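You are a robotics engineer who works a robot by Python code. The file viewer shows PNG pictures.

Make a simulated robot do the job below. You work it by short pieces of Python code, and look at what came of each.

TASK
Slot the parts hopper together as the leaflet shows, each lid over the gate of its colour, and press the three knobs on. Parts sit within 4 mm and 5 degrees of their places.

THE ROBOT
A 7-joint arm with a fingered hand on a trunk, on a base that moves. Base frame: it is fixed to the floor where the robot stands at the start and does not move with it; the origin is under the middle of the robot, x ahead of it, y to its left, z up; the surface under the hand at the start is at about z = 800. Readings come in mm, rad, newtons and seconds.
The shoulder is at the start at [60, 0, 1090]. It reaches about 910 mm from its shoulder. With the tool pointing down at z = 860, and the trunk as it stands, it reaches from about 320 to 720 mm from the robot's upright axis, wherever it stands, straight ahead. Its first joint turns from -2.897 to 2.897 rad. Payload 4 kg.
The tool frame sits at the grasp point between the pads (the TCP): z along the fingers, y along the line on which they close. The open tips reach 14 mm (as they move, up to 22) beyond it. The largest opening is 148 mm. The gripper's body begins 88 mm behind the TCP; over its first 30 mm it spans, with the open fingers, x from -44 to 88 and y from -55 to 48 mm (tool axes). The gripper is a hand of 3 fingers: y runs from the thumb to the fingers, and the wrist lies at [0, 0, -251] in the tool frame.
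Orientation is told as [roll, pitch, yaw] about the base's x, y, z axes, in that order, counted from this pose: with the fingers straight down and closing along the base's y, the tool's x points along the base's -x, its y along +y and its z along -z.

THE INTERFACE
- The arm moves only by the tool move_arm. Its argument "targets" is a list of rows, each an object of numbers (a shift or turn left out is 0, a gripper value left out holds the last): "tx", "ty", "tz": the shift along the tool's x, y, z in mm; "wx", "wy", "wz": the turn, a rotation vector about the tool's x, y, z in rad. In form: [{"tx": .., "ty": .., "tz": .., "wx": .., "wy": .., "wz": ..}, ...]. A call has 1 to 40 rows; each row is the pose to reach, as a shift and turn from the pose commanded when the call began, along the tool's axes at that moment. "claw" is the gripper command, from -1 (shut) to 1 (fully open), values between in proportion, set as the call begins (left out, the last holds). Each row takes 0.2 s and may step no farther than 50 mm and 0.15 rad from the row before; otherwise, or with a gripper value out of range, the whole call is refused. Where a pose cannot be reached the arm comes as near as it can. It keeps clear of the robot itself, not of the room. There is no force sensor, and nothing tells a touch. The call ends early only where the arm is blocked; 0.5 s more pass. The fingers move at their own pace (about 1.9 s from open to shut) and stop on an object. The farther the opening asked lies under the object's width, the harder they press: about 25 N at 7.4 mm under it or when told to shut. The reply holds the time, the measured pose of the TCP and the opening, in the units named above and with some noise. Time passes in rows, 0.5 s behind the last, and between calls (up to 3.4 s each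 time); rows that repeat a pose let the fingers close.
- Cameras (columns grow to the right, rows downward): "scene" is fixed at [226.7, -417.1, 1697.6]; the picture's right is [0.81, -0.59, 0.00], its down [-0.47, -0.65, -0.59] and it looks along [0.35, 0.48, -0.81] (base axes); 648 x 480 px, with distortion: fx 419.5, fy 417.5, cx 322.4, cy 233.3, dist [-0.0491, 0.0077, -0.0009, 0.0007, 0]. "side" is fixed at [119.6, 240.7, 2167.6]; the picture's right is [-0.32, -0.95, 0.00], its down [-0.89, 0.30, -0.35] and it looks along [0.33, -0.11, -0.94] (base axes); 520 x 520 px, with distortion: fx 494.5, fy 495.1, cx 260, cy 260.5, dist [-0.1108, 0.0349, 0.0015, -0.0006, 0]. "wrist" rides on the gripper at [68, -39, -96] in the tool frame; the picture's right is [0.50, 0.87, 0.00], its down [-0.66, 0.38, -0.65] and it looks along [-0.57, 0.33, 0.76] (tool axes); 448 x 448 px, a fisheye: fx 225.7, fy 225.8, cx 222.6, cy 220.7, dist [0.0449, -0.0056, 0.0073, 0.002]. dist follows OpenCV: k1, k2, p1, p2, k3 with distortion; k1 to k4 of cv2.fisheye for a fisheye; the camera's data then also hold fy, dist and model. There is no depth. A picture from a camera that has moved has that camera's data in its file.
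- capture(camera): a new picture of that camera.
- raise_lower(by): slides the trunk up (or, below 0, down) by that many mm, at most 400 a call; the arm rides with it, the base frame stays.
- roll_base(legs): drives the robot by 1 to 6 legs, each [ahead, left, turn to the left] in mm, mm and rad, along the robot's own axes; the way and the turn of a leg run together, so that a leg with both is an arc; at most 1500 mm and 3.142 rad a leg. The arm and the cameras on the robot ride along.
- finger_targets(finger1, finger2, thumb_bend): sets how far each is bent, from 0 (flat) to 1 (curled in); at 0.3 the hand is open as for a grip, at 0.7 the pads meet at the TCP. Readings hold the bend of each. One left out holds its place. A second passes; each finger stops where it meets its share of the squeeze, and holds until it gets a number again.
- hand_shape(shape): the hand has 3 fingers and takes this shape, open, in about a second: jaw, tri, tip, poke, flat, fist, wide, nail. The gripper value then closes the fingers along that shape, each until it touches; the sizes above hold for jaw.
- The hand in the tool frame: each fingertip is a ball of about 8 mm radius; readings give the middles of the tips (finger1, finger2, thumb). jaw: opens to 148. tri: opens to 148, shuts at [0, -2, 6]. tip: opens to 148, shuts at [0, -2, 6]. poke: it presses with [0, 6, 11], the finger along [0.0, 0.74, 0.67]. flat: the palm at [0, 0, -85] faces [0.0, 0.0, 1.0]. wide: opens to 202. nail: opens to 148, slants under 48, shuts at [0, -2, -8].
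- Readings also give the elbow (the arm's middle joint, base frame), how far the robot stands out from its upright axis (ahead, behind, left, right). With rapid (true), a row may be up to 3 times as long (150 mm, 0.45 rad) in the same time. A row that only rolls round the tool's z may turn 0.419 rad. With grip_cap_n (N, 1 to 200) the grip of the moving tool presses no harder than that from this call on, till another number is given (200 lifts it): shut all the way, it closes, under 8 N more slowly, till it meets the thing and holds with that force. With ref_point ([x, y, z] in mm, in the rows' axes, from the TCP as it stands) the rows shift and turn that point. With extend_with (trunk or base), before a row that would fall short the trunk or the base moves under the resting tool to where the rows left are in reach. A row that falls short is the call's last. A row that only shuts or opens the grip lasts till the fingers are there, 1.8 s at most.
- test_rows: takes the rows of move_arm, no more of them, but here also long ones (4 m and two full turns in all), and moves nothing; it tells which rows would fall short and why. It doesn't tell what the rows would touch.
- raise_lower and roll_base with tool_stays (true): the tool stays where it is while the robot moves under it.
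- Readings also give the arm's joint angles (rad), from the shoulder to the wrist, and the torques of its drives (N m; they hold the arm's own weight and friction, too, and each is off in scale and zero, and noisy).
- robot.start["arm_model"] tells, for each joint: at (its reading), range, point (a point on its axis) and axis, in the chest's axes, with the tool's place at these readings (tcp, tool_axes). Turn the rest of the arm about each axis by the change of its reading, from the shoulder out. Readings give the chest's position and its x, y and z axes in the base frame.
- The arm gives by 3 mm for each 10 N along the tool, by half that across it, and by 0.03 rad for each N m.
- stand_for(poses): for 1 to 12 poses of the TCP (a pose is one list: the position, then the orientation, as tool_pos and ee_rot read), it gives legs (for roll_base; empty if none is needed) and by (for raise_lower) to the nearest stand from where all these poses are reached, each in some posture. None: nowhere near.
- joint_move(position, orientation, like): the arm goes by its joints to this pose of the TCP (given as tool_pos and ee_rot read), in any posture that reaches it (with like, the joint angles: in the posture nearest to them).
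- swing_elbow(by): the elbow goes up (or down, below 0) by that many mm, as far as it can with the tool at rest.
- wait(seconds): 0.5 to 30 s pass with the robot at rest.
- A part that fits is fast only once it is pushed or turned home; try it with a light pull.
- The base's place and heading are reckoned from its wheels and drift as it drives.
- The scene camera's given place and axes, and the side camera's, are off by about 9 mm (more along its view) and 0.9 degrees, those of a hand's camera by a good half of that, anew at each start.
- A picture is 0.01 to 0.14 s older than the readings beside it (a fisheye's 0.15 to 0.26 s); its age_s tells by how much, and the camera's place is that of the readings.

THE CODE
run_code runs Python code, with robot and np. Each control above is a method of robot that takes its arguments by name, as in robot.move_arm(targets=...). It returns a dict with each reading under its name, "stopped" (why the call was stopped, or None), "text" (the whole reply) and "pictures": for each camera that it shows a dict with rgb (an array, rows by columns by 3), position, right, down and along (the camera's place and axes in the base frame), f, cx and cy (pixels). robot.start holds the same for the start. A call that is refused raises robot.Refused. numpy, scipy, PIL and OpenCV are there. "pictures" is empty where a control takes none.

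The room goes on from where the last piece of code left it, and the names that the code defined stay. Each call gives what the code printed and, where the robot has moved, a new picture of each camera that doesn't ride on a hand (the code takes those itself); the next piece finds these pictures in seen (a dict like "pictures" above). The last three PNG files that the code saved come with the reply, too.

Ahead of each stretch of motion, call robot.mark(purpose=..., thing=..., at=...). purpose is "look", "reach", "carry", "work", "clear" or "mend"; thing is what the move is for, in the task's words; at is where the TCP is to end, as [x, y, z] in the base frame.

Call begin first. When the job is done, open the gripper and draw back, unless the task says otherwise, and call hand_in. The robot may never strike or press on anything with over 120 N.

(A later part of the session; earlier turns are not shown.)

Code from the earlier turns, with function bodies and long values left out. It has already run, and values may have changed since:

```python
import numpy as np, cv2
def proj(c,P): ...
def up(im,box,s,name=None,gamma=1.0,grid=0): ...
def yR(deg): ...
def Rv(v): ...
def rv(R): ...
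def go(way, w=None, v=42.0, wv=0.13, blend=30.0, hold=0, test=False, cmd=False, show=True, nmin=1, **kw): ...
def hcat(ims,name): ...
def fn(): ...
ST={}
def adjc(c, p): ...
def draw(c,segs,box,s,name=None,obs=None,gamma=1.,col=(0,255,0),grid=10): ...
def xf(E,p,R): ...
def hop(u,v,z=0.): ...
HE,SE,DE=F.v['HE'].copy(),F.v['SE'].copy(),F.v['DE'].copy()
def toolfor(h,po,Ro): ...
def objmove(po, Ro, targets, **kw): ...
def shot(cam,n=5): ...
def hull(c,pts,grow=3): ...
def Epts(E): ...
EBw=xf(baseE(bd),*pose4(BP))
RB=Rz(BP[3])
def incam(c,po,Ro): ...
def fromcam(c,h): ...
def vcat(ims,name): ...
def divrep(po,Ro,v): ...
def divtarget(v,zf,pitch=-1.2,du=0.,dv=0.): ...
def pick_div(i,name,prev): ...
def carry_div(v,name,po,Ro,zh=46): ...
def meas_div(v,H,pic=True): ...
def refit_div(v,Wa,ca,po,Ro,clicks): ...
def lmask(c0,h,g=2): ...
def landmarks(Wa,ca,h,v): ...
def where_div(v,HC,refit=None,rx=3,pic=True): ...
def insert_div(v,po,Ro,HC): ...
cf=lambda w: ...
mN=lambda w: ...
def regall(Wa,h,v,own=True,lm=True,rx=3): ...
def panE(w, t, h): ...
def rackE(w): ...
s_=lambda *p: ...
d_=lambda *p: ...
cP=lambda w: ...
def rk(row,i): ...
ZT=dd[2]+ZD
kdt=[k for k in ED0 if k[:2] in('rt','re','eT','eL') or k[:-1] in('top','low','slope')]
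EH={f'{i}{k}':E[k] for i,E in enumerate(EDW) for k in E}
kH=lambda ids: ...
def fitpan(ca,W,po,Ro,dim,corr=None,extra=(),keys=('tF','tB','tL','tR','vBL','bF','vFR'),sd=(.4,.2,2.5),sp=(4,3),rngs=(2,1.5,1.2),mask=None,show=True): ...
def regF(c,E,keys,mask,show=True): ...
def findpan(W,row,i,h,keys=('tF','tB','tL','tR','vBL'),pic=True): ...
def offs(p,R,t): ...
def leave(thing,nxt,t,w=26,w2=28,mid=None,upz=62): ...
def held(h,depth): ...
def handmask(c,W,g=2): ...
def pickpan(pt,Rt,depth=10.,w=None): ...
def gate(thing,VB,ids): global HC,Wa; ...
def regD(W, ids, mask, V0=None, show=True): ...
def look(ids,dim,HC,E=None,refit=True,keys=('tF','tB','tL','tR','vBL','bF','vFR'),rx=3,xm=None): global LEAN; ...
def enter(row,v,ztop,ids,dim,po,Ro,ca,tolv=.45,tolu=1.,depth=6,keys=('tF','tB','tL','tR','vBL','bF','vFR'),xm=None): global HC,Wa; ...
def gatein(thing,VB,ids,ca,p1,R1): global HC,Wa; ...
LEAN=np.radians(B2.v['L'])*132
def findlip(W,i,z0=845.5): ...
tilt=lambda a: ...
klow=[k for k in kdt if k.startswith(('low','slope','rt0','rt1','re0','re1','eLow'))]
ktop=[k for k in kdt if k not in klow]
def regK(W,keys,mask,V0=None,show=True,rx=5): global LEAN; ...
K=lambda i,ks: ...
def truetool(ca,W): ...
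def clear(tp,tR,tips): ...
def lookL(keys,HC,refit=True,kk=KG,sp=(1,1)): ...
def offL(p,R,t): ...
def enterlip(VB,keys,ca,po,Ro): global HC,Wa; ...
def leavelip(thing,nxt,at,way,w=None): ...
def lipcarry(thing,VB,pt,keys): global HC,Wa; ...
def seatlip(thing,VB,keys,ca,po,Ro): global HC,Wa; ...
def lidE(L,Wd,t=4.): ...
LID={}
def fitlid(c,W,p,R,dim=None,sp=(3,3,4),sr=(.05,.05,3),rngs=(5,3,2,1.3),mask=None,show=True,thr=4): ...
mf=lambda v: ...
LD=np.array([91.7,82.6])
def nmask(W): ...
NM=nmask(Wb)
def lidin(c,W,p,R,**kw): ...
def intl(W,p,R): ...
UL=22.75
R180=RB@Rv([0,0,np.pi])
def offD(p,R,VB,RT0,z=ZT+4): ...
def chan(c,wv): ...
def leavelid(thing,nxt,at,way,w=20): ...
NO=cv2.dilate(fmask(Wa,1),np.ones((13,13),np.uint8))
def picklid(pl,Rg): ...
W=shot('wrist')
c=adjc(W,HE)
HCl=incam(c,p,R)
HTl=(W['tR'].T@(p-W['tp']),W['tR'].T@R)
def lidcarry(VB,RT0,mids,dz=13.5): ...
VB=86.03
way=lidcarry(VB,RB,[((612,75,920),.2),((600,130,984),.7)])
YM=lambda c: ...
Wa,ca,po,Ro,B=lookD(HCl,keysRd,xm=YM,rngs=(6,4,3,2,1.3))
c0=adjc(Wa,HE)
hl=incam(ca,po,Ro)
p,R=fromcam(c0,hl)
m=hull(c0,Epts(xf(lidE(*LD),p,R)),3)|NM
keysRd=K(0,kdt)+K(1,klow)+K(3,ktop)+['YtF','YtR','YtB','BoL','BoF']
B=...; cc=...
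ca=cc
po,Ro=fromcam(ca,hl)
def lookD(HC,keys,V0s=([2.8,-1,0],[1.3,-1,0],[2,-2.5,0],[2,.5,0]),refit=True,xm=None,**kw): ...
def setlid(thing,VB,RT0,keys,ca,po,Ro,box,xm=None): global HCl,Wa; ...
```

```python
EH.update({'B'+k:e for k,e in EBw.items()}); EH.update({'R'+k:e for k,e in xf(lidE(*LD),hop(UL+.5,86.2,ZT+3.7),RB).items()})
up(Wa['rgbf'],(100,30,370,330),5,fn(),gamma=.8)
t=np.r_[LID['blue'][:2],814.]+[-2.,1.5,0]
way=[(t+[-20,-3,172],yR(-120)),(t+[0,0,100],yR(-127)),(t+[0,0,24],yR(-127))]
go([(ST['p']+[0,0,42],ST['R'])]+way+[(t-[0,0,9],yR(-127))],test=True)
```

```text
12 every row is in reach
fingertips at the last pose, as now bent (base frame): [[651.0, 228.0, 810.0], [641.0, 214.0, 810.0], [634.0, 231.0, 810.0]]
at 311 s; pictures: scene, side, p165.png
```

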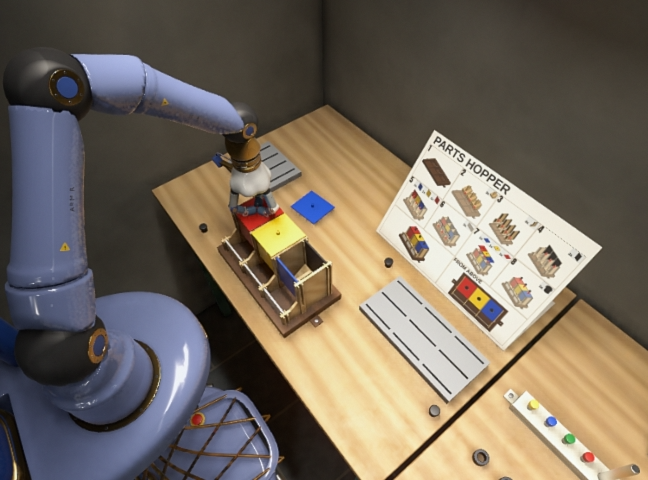

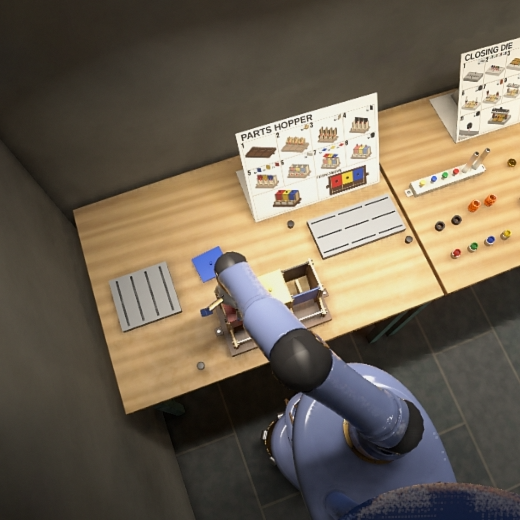

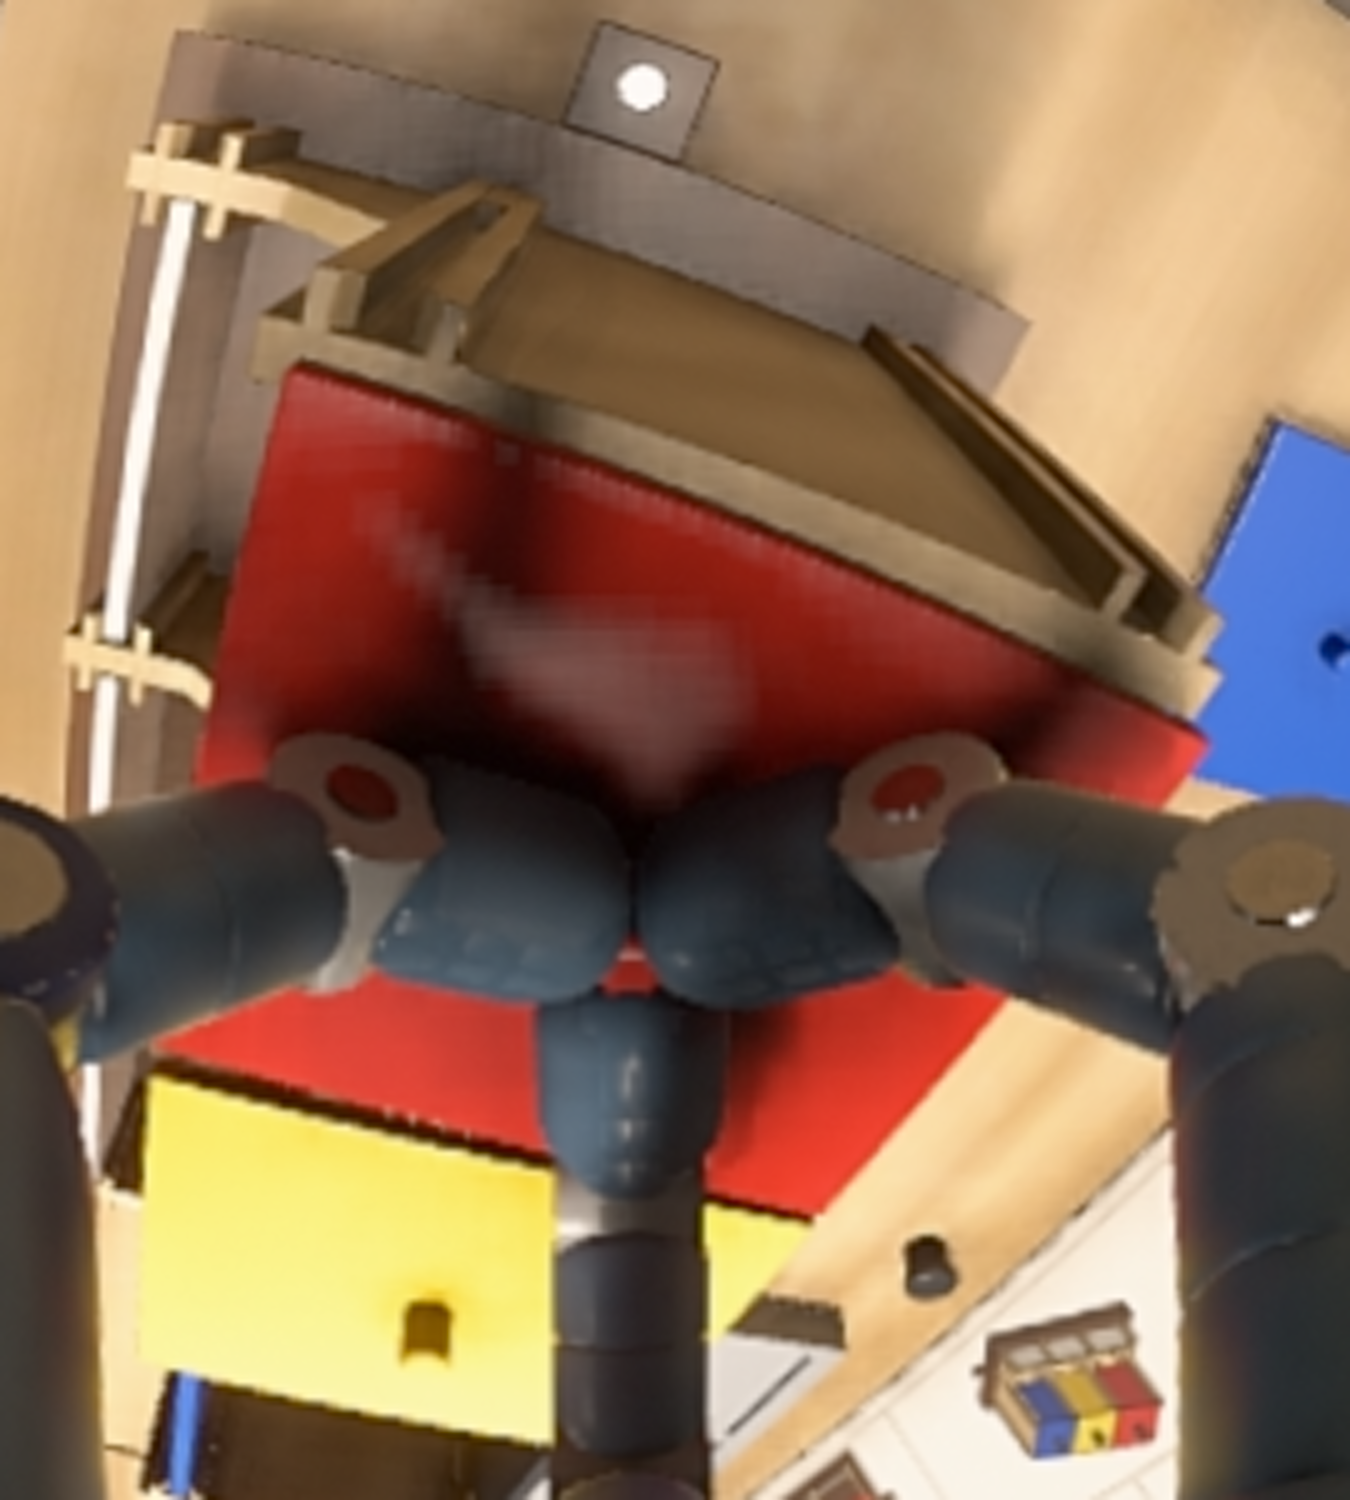

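```python
leavelid('red lid','blue lid',t-[0,0,5],way)
Wa=shot('wrist'); c0=adjc(Wa,HE)
pl,Rl,G=fitlid(c0,Wa,t,Rv([0,0,np.radians(99.6)]),mask=NO); print(pl,Wa['tR'].T@(pl-Wa['tp']),np.degrees(rv(Rl)))
G.pic([0],(60,40,390,330),4,fn())
```

```text
t 315.2 p [637.54 225.81 836.76] rpy [   0.01   -0.13 -127.34] w 19.8 tips [[15.4, 9.0, -8.7], [-16.2, 9.4, -8.0], [0.1, -18.2, -8.1]] 
  q [-0.616, 1.314, -0.557, 0.843, 0.606, 1.114, 0.81] tq [-0.3, -23.08, -2.97, -4.76, 0.03, -0.04, -0.01] base [-0.1, -18.9, 0.002] chest z 1147.7  
P [-2.332 -1.412  0.91   0.013 -0.028  0.043] +- [0.048 0.052 0.13  0.05  0.049 0.085]
rms [(79, 0.16)]
[640.24 224.89 814.91] [ 0.95  2.7  21.84] [ 0.03 -0.01 99.64]
at 315 s; pictures: scene, side, p166.png
```

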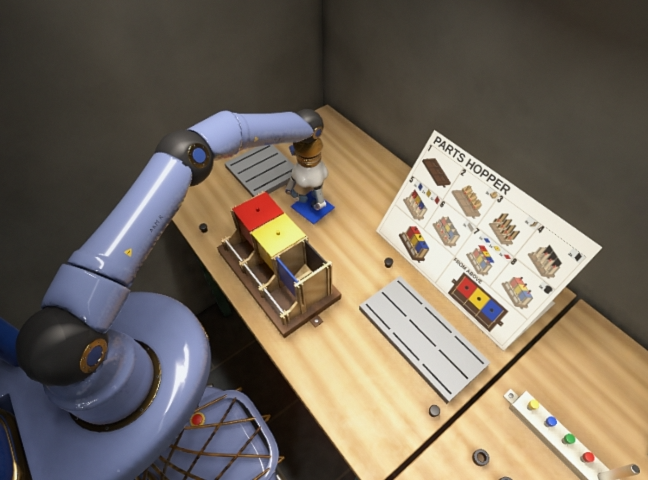

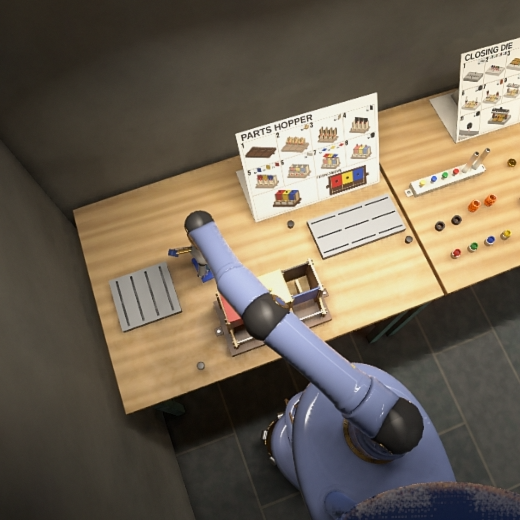

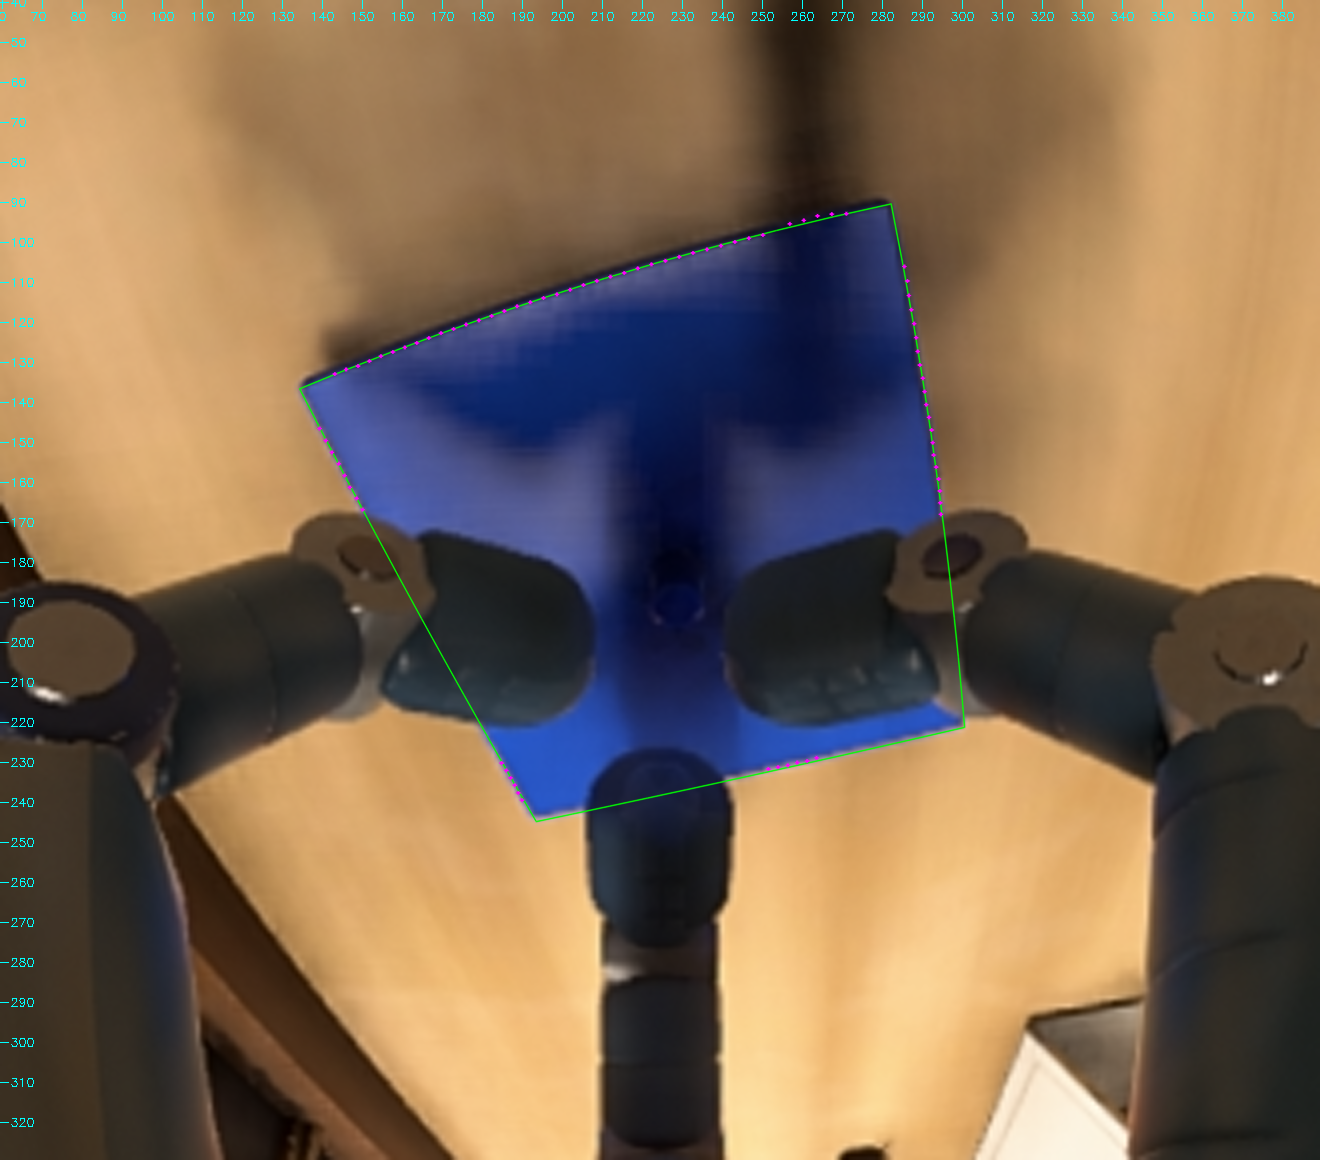

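```python
Rg=yR(-127.3); g=picklid(pl,Rg)
robot.mark(purpose='carry',thing='blue lid',at=[float(x) for x in hop(UL,-86.03,ZT)])
go([(ST['p']+[0,0,18],ST['R'])],v=7,hold=1)
W=shot('wrist'); c=adjc(W,HE); p,R,G=lidin(c,W,W['tp']+W['tR']@[-.3,-.2,-5.],W['tR']@Rg.T@Rl,rngs=(6,4,3,2,1.3)); print(intl(W,p,R))
G.pic([0],(100,70,360,300),5,fn())
```

```text
t 316.7 p [641.97 225.56 809.22] rpy [   0.05    0.01 -127.39] w 19.8 tips [[15.4, 9.0, -8.7], [-16.2, 9.4, -8.0], [0.1, -18.2, -8.1]] 
  q [-0.595, 1.381, -0.545, 0.777, 0.607, 1.101, 0.822] tq [0.42, -22.9, -2.8, -5.05, 0.02, -0.11, 0.01] base [-0.1, -18.9, 0.002] chest z 1147.7  
t 318.0 p [642.02 225.54 808.83] rpy [   0.07    0.02 -127.38] w 4.6 tips [[7.7, 4.7, -8.5], [-8.7, 4.7, -7.9], [0.0, -10.4, -9.0]] 
  q [-0.595, 1.381, -0.545, 0.777, 0.607, 1.101, 0.822] tq [0.28, -22.57, -2.97, -5.5, 0.01, -0.03, 0.0] base [-0.1, -18.9, 0.002] chest z 1147.7  
t 319.4 p [641.41 225.54 828.61] rpy [   0.05    0.02 -127.22] w 4.7 tips [[7.7, 4.7, -8.5], [-8.7, 4.7, -7.9], [0.0, -10.4, -9.0]] 
  q [-0.6, 1.342, -0.548, 0.801, 0.599, 1.117, 0.82] tq [-0.02, -23.28, -3.07, -5.65, 0.06, 0.02, 0.0] base [-0.1, -18.9, 0.002] chest z 1147.7  
P [-0.401 -0.03  -0.729 -0.515 -1.084 -1.632] +- [0.063 0.063 0.113 0.176 0.113 0.077]
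rms [(87, 0.15)]
(array([-0.55,  0.11, -4.27]), array([0.44, 1.12, 1.63]))
at 319 s; pictures: scene, side, p167.png
```

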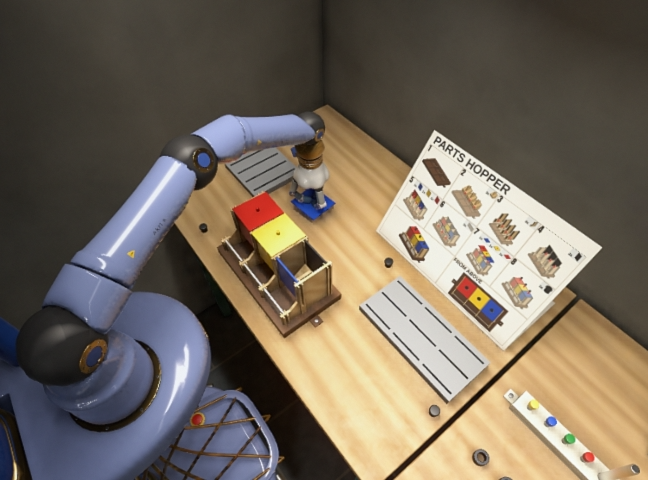

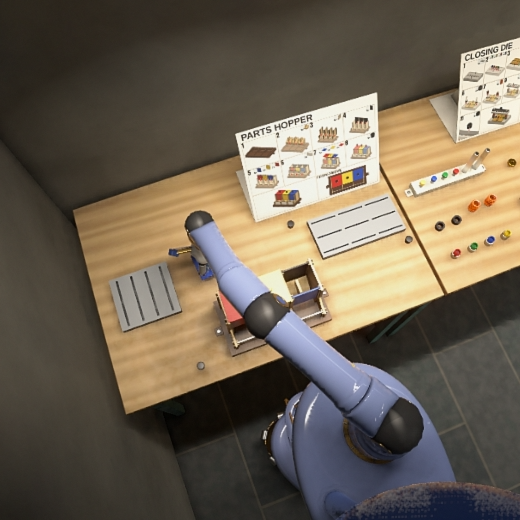

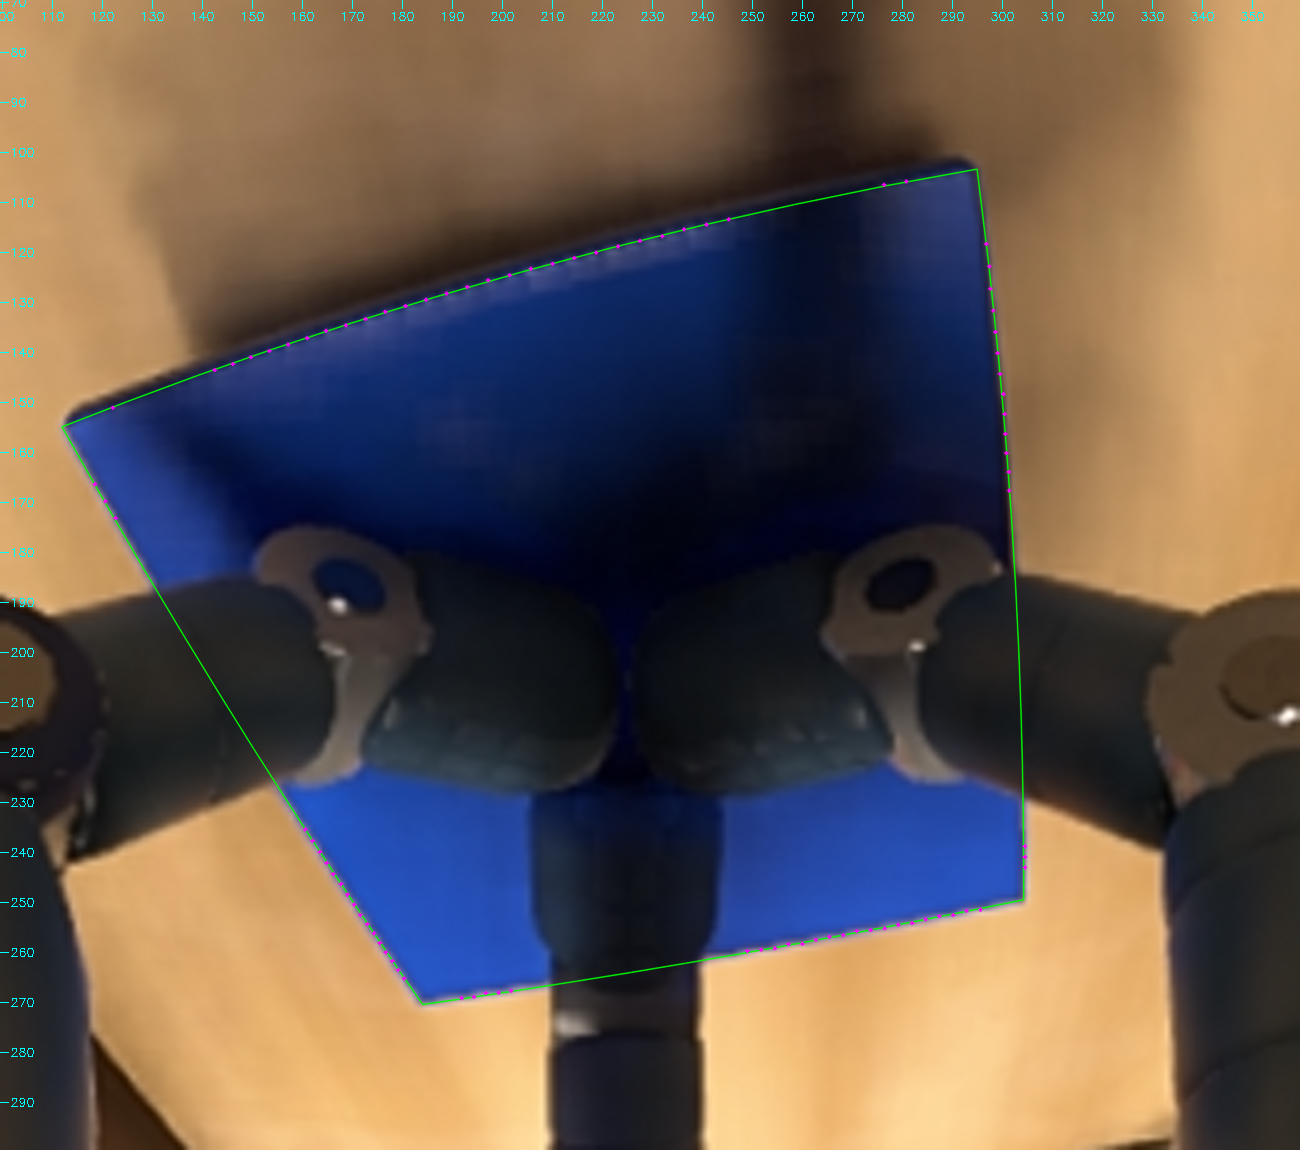

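```python
HCl=incam(c,p,R); HTl=(W['tR'].T@(p-W['tp']),W['tR'].T@R)
VB=-86.03; way=lidcarry(VB,R180,[((630,200,915),.15),((600,95,985),.65),((540,35,985),.92)])
go(way,v=30,wv=.1,blend=35,hold=2)
keysB=K(1,klow)+K(2,kdt)+K(3,kdt)+['YtF','YtL','YtB','RtF','BoF','BoR']
Wa,ca,po,Ro,B=lookD(HCl,keysB,rngs=(6,4,3,2,1.3)); offD(po,Ro,VB,R180); print(intl(Wa,*fromcam(adjc(Wa,HE),incam(ca,po,Ro))))
draw(ca,[EH[k] for k in keysB]+[xf(lidE(*LD),po,Ro)[k] for k in('tF','tL','tB','tR')],(60,0,448,300),5,fn(),gamma=.8)
```

```text
t 323.7 p [470.79  18.86 962.47] rpy [  0.44  -0.81 -43.91] w 4.3 tips [[7.8, 4.5, -8.8], [-9.0, 3.7, -8.9], [-0.3, -10.3, -7.9]] 
  q [-0.398, 0.464, -0.363, 2.009, 0.241, 0.695, -0.922] tq [0.14, -13.25, -1.53, -5.43, -0.05, 0.11, 0.06] base [-0.1, -18.9, 0.002] chest z 1149.6  
P [-0.028 -0.242  0.081 -0.132  1.08  -1.944] +- [0.065 0.071 0.108 0.197 0.119 0.072]
rms [(91, 0.2)]
V [ 3.12 -2.8  -0.37  0.    0.    0.  ] lean [-0.    0.94  0.06 -0.65] [np.float64(0.86), np.float64(3.2), np.float64(0.74), np.float64(0.91)]
   off [ 3.44 -0.66 12.13] [ 0.4  -0.64 -2.13]
(array([-0.4 ,  0.3 , -4.35]), array([-0.41,  0.45,  3.58]))
at 324 s; pictures: scene, side, p168.png
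```

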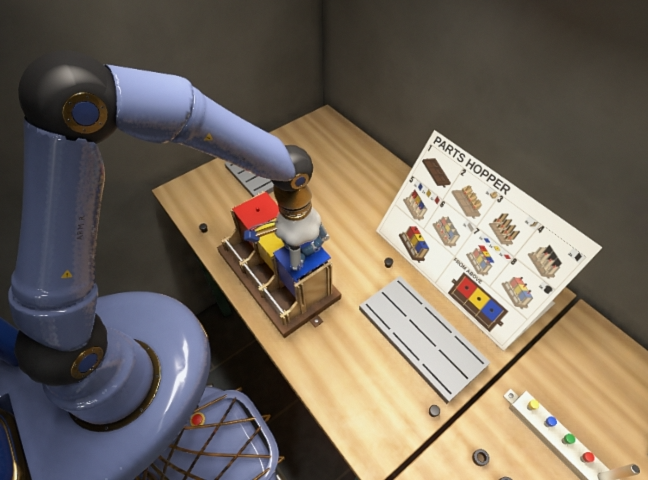

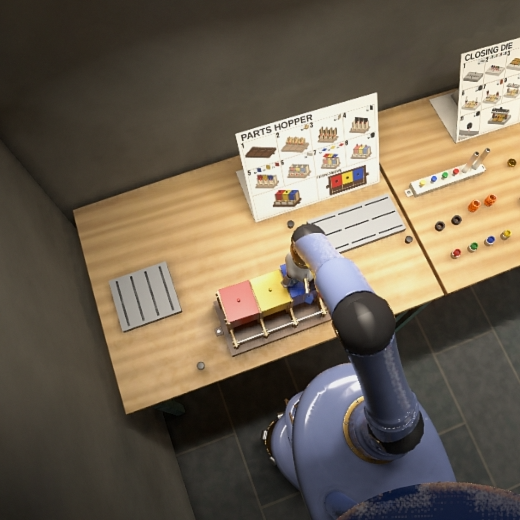

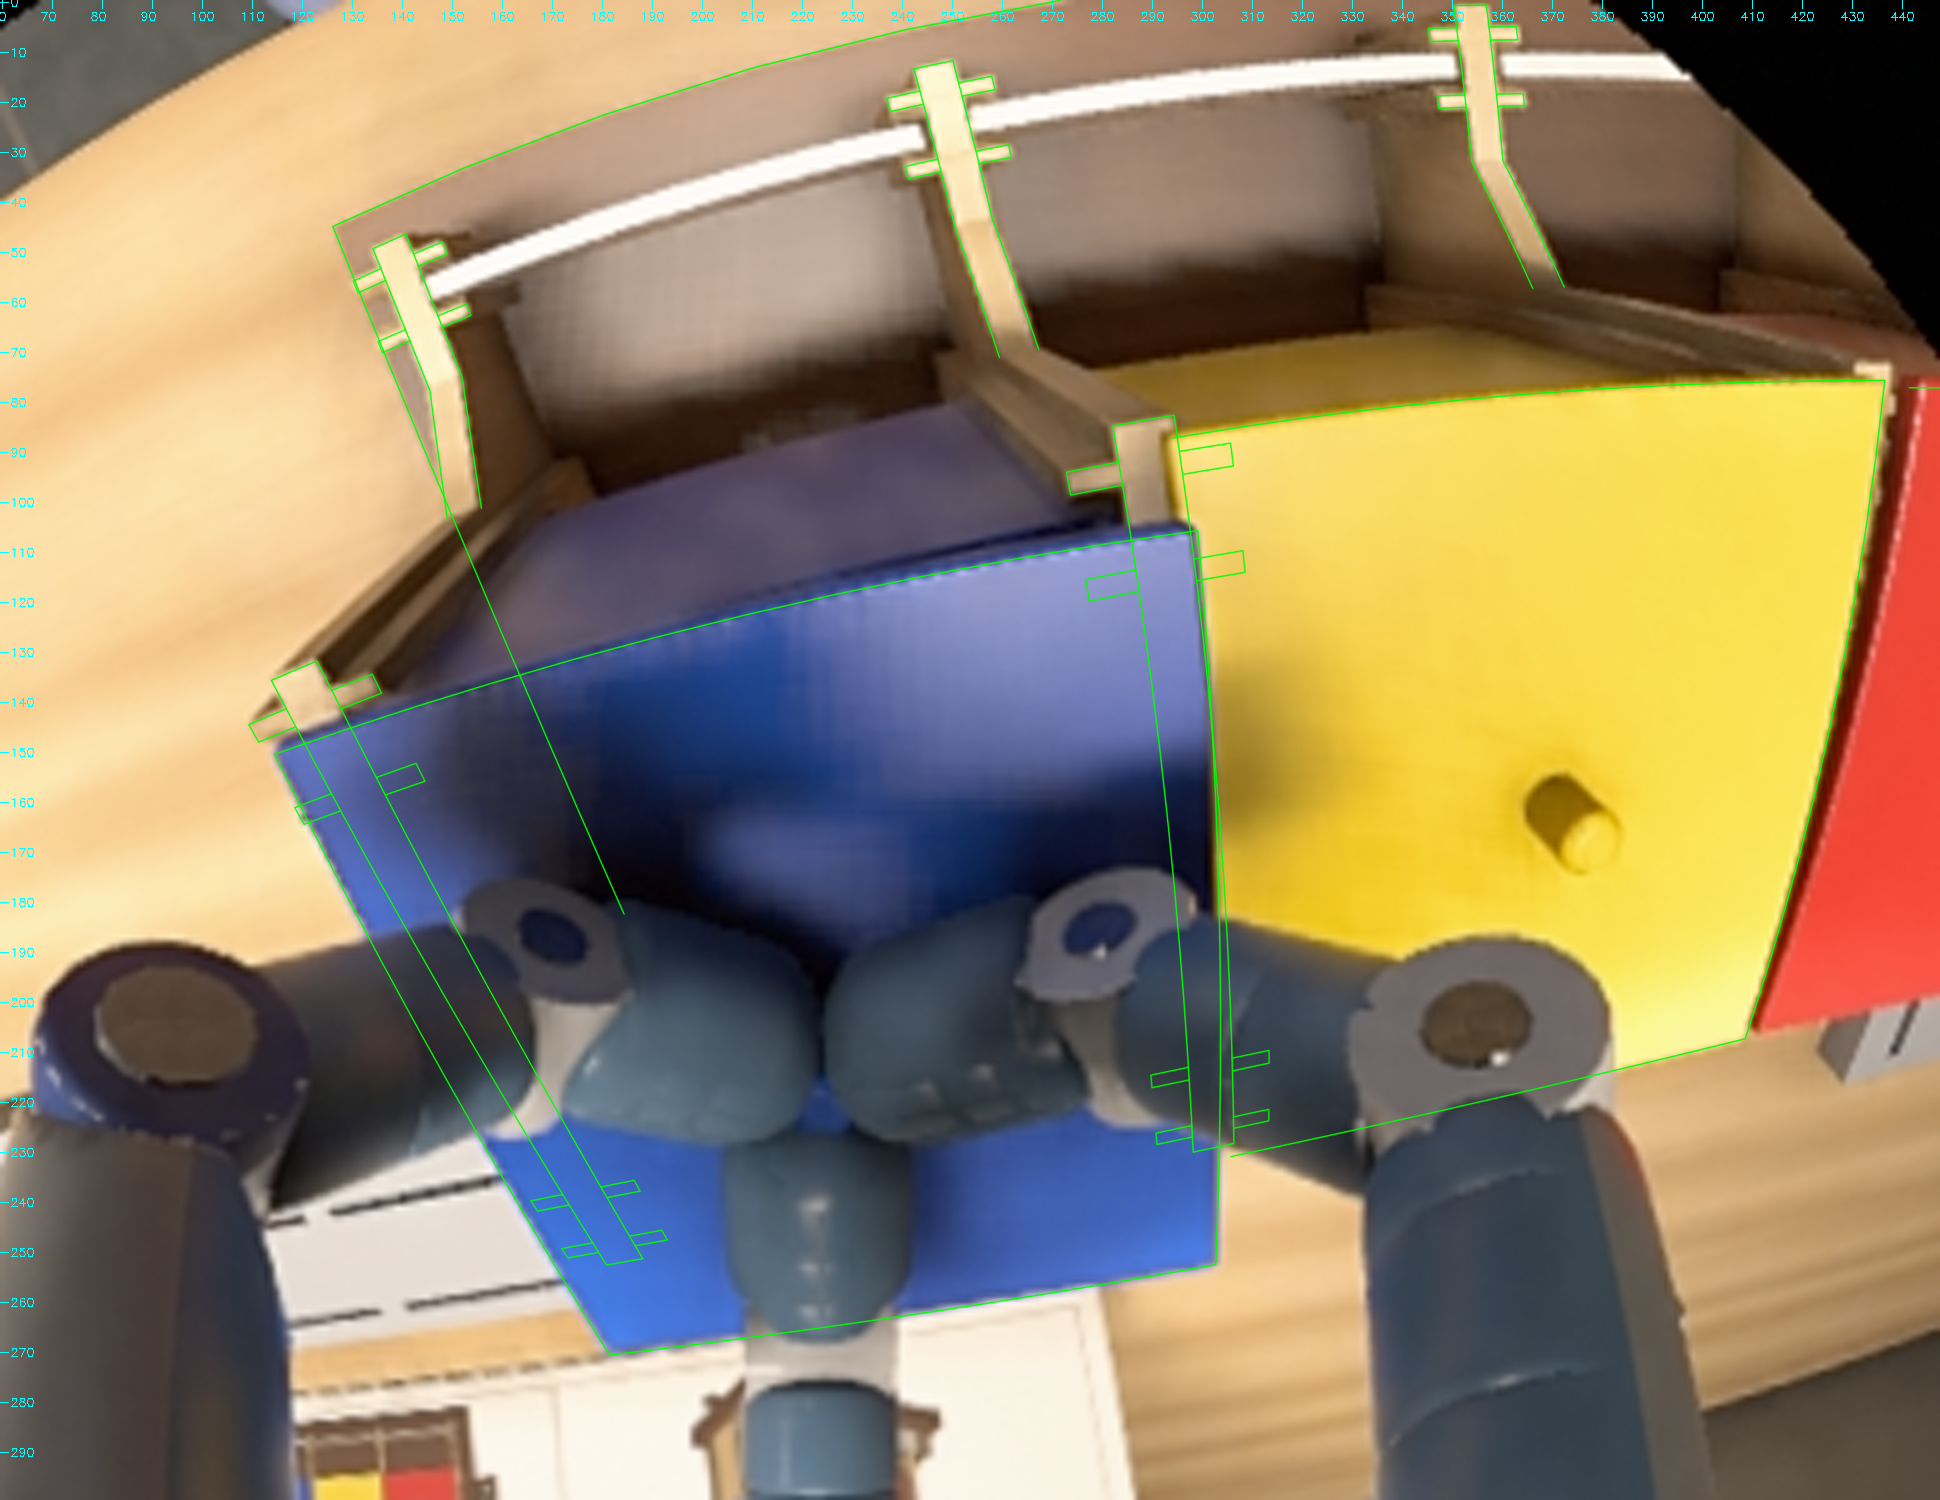

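```python
keysB=K(1,klow)+K(2,kdt)+K(3,kdt)+['YtF','YtL','YtB','BoF']
ca,po,Ro=setlid('blue lid',VB-.2,R180,keysB,ca,po,Ro,(80,40,400,290))
```

```text
t 325.0 p [467.74  18.89 959.06] rpy [ -0.15  -0.88 -41.31] w 4.3 tips [[7.8, 4.5, -8.8], [-9.0, 3.7, -8.9], [-0.3, -10.3, -7.9]] 
  q [-0.394, 0.466, -0.354, 2.019, 0.227, 0.684, -0.951] tq [0.39, -13.45, -1.72, -5.35, 0.01, 0.09, 0.04] base [-0.1, -18.9, 0.002] chest z 1149.6  
P [-0.017  0.367 -0.168 -0.706 -0.138  0.172] +- [0.057 0.063 0.105 0.169 0.106 0.071]
rms [(97, 0.18)]
V [ 2.16 -2.84 -1.14  0.    0.01 -0.  ] lean [-0.    0.79 -0.38 -1.  ] [np.float64(1.11), np.float64(1.09), np.float64(1.14), np.float64(1.56)]
   off [-0.52 -0.69  7.78] [0.75 0.05 0.45]
t 326.7 p [468.57  17.42 949.25] rpy [ -0.58  -1.44 -41.9 ] w 4.7 tips [[7.8, 4.5, -8.8], [-9.0, 3.7, -8.9], [0.2, -10.4, -8.6]] 
  q [-0.403, 0.489, -0.353, 2.025, 0.227, 0.658, -0.934] tq [0.29, -11.83, -1.23, -3.54, 0.01, -0.08, 0.0] base [-0.1, -18.9, 0.002] chest z 1149.7  
V [ 2.14 -0.23 -0.27 -0.    0.01  0.  ] lean [ 0.    1.21  0.04 -1.29] [np.float64(0.82), np.float64(0.99), np.float64(1.48), np.float64(0.89)]
   off [ 0.34  0.5  -1.16] [-0.21  0.16  0.04]
at 327 s; pictures: scene, side, p169.png
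```

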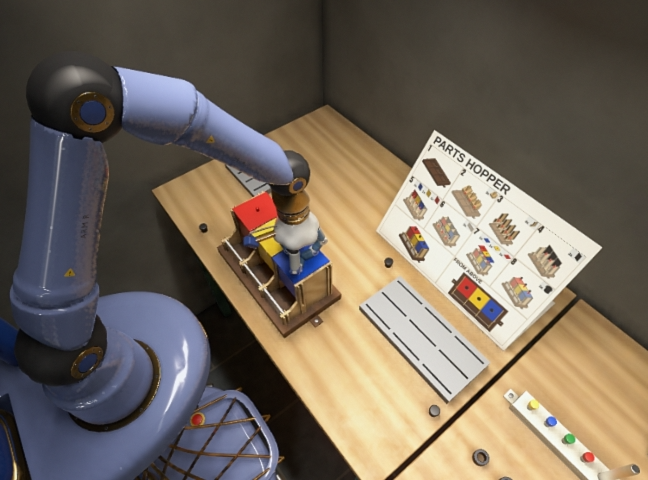

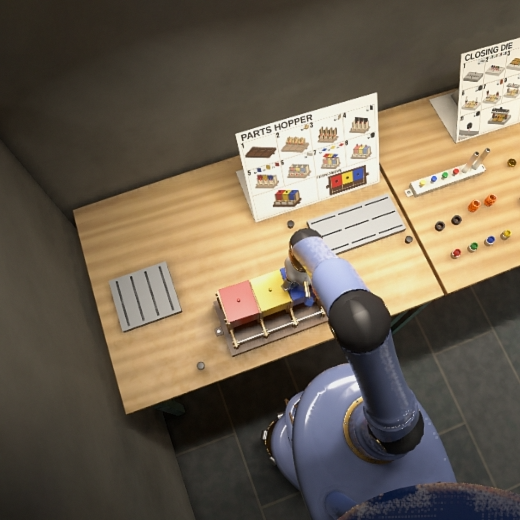

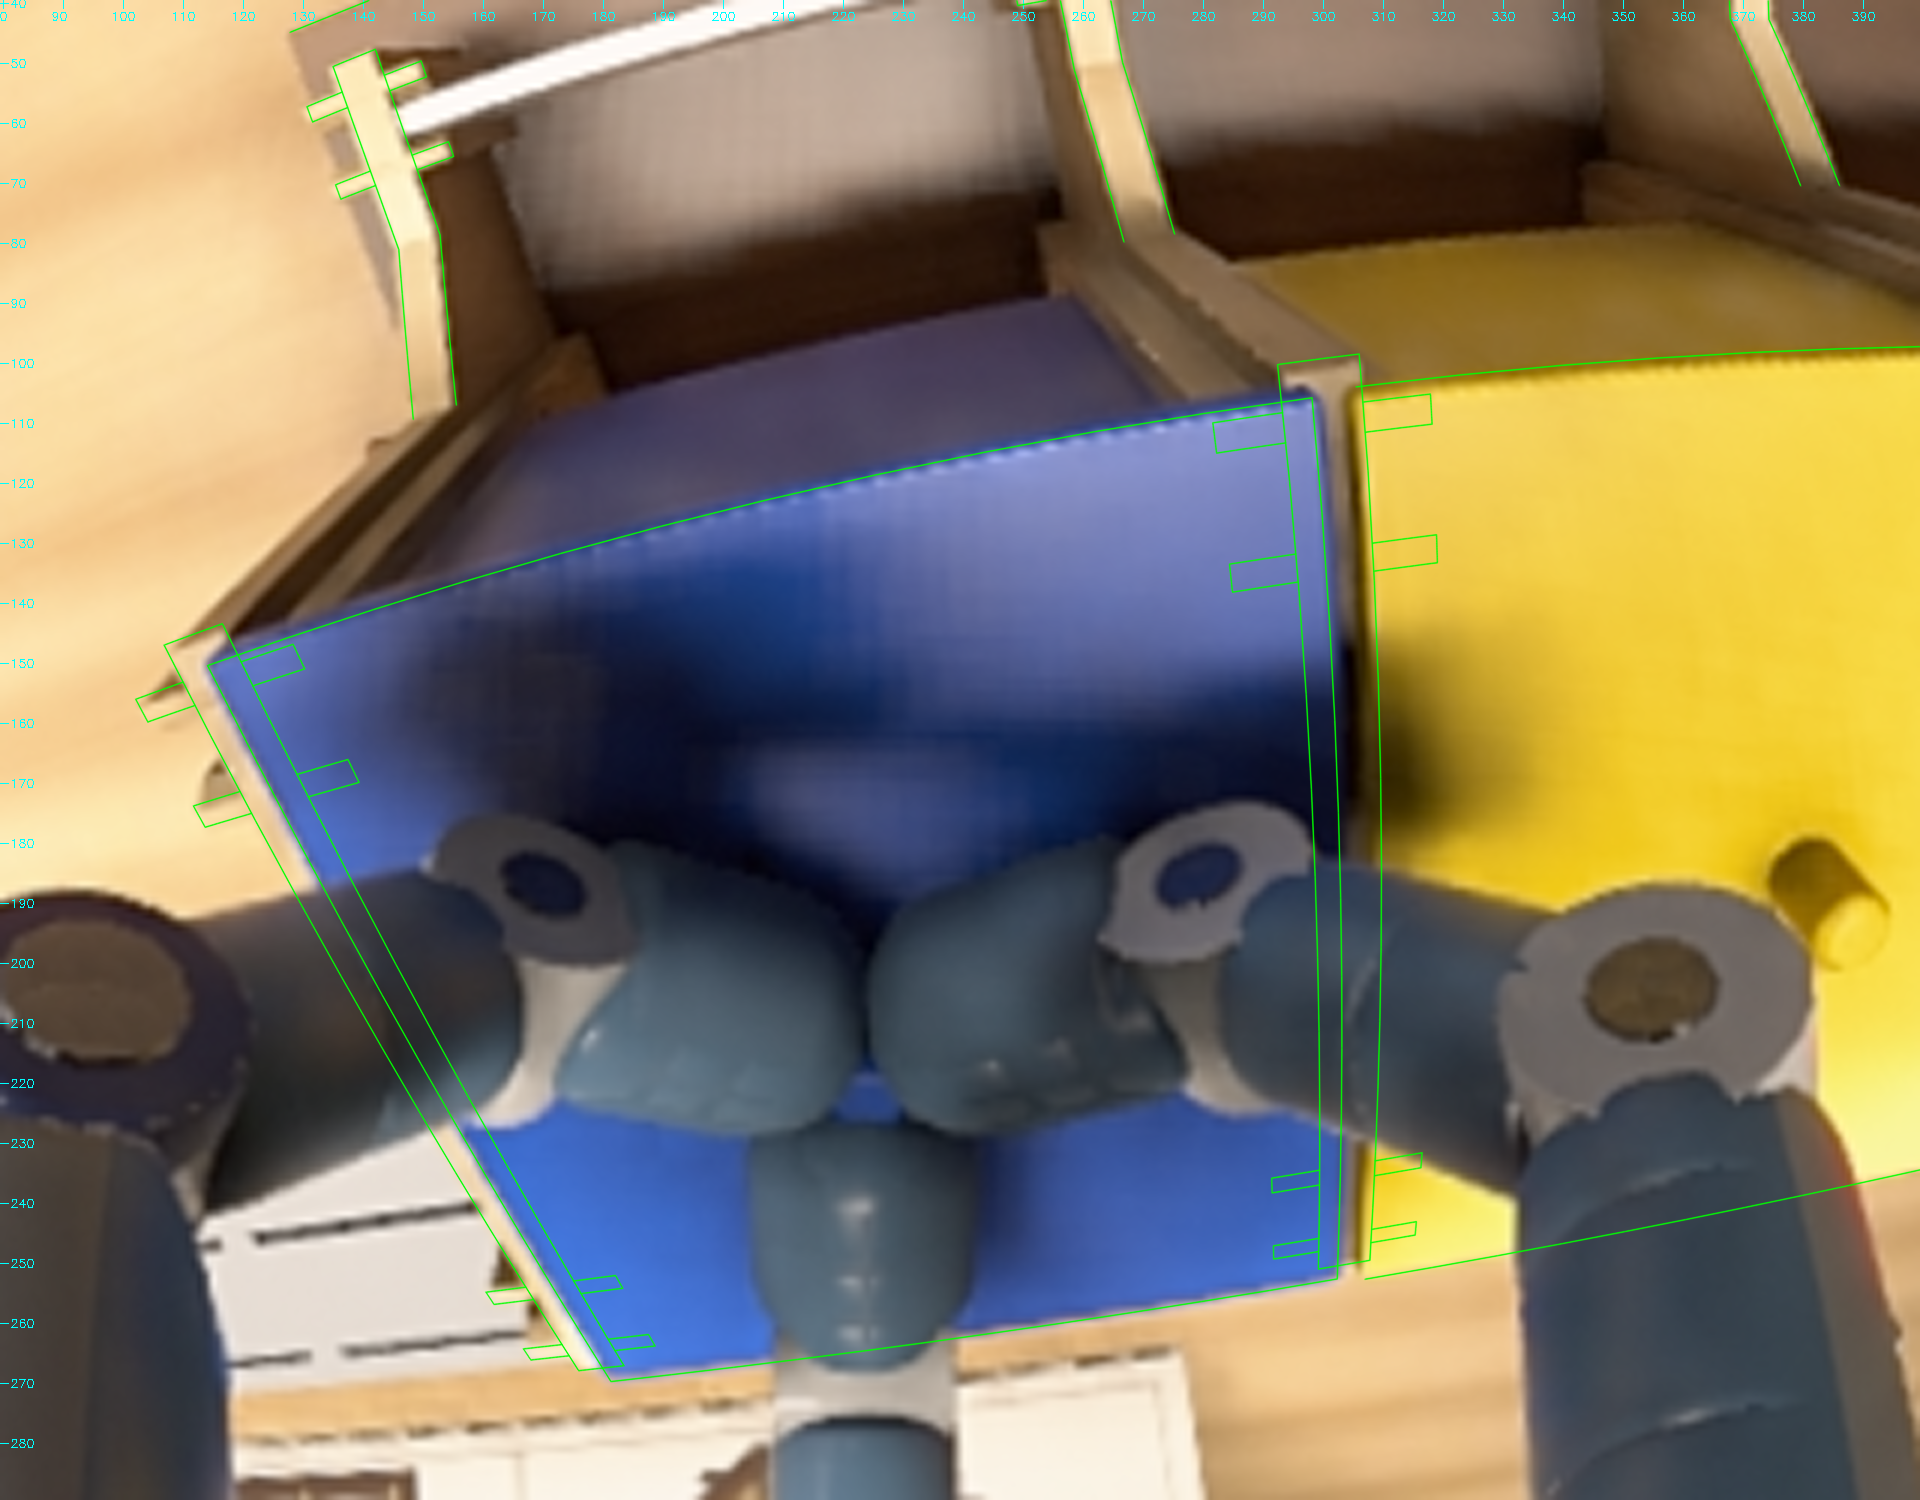

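```python
EH.update({'U'+k:e for k,e in xf(lidE(*LD),hop(UL+.2,-86.0,ZT+3.7),RB).items()})
Sa=shot('scene',10); Da=shot('side',10); cs=adjc(Sa,SE); cd=adjc(Da,DE)
KN={'A':(361,333),'B':(684,-40),'C':(520,-363)}
def circ(p,r,n=24,R=np.eye(3)):
    P=[p+R@[r*np.cos(a),r*np.sin(a),0] for a in np.linspace(0,2*np.pi,n+1)]; return list(zip(P[:-1],P[1:]))
rows=[]
for c in(cs,cd):
    ims=[]
    for n,xy in KN.items():
        p=np.r_[xy,825.]; q=proj(c,[p])[0].astype(int); ims.append(draw(c,circ(p,9.5)+circ(np.r_[xy,805.],7.5),(q[0]-14,q[1]-12,q[0]+14,q[1]+16),22,grid=2,gamma=.7))
    rows.append(hcat(ims))
vcat(rows,fn())
```

```text
Traceback (most recent call last):
  File "code151", line 11, in <module>
    rows.append(hcat(ims))
                ~~~~^^^^^
TypeError: hcat() missing 1 required positional argument: 'name'
at 327 s; pictures: none, as the robot has not moved
```

```python
for c in(cs,cd):
    ims=[]
    for n,xy in KN.items():
        p=np.r_[xy,825.]; q=proj(c,[p])[0].astype(int); ims.append(draw(c,circ(p,9.5)+circ(np.r_[xy,805.],7.5),(q[0]-14,q[1]-12,q[0]+14,q[1]+16),22,grid=2,gamma=.7))
    hcat(ims,fn())
```

```text
at 327 s; pictures: p170.png, p171.png
```

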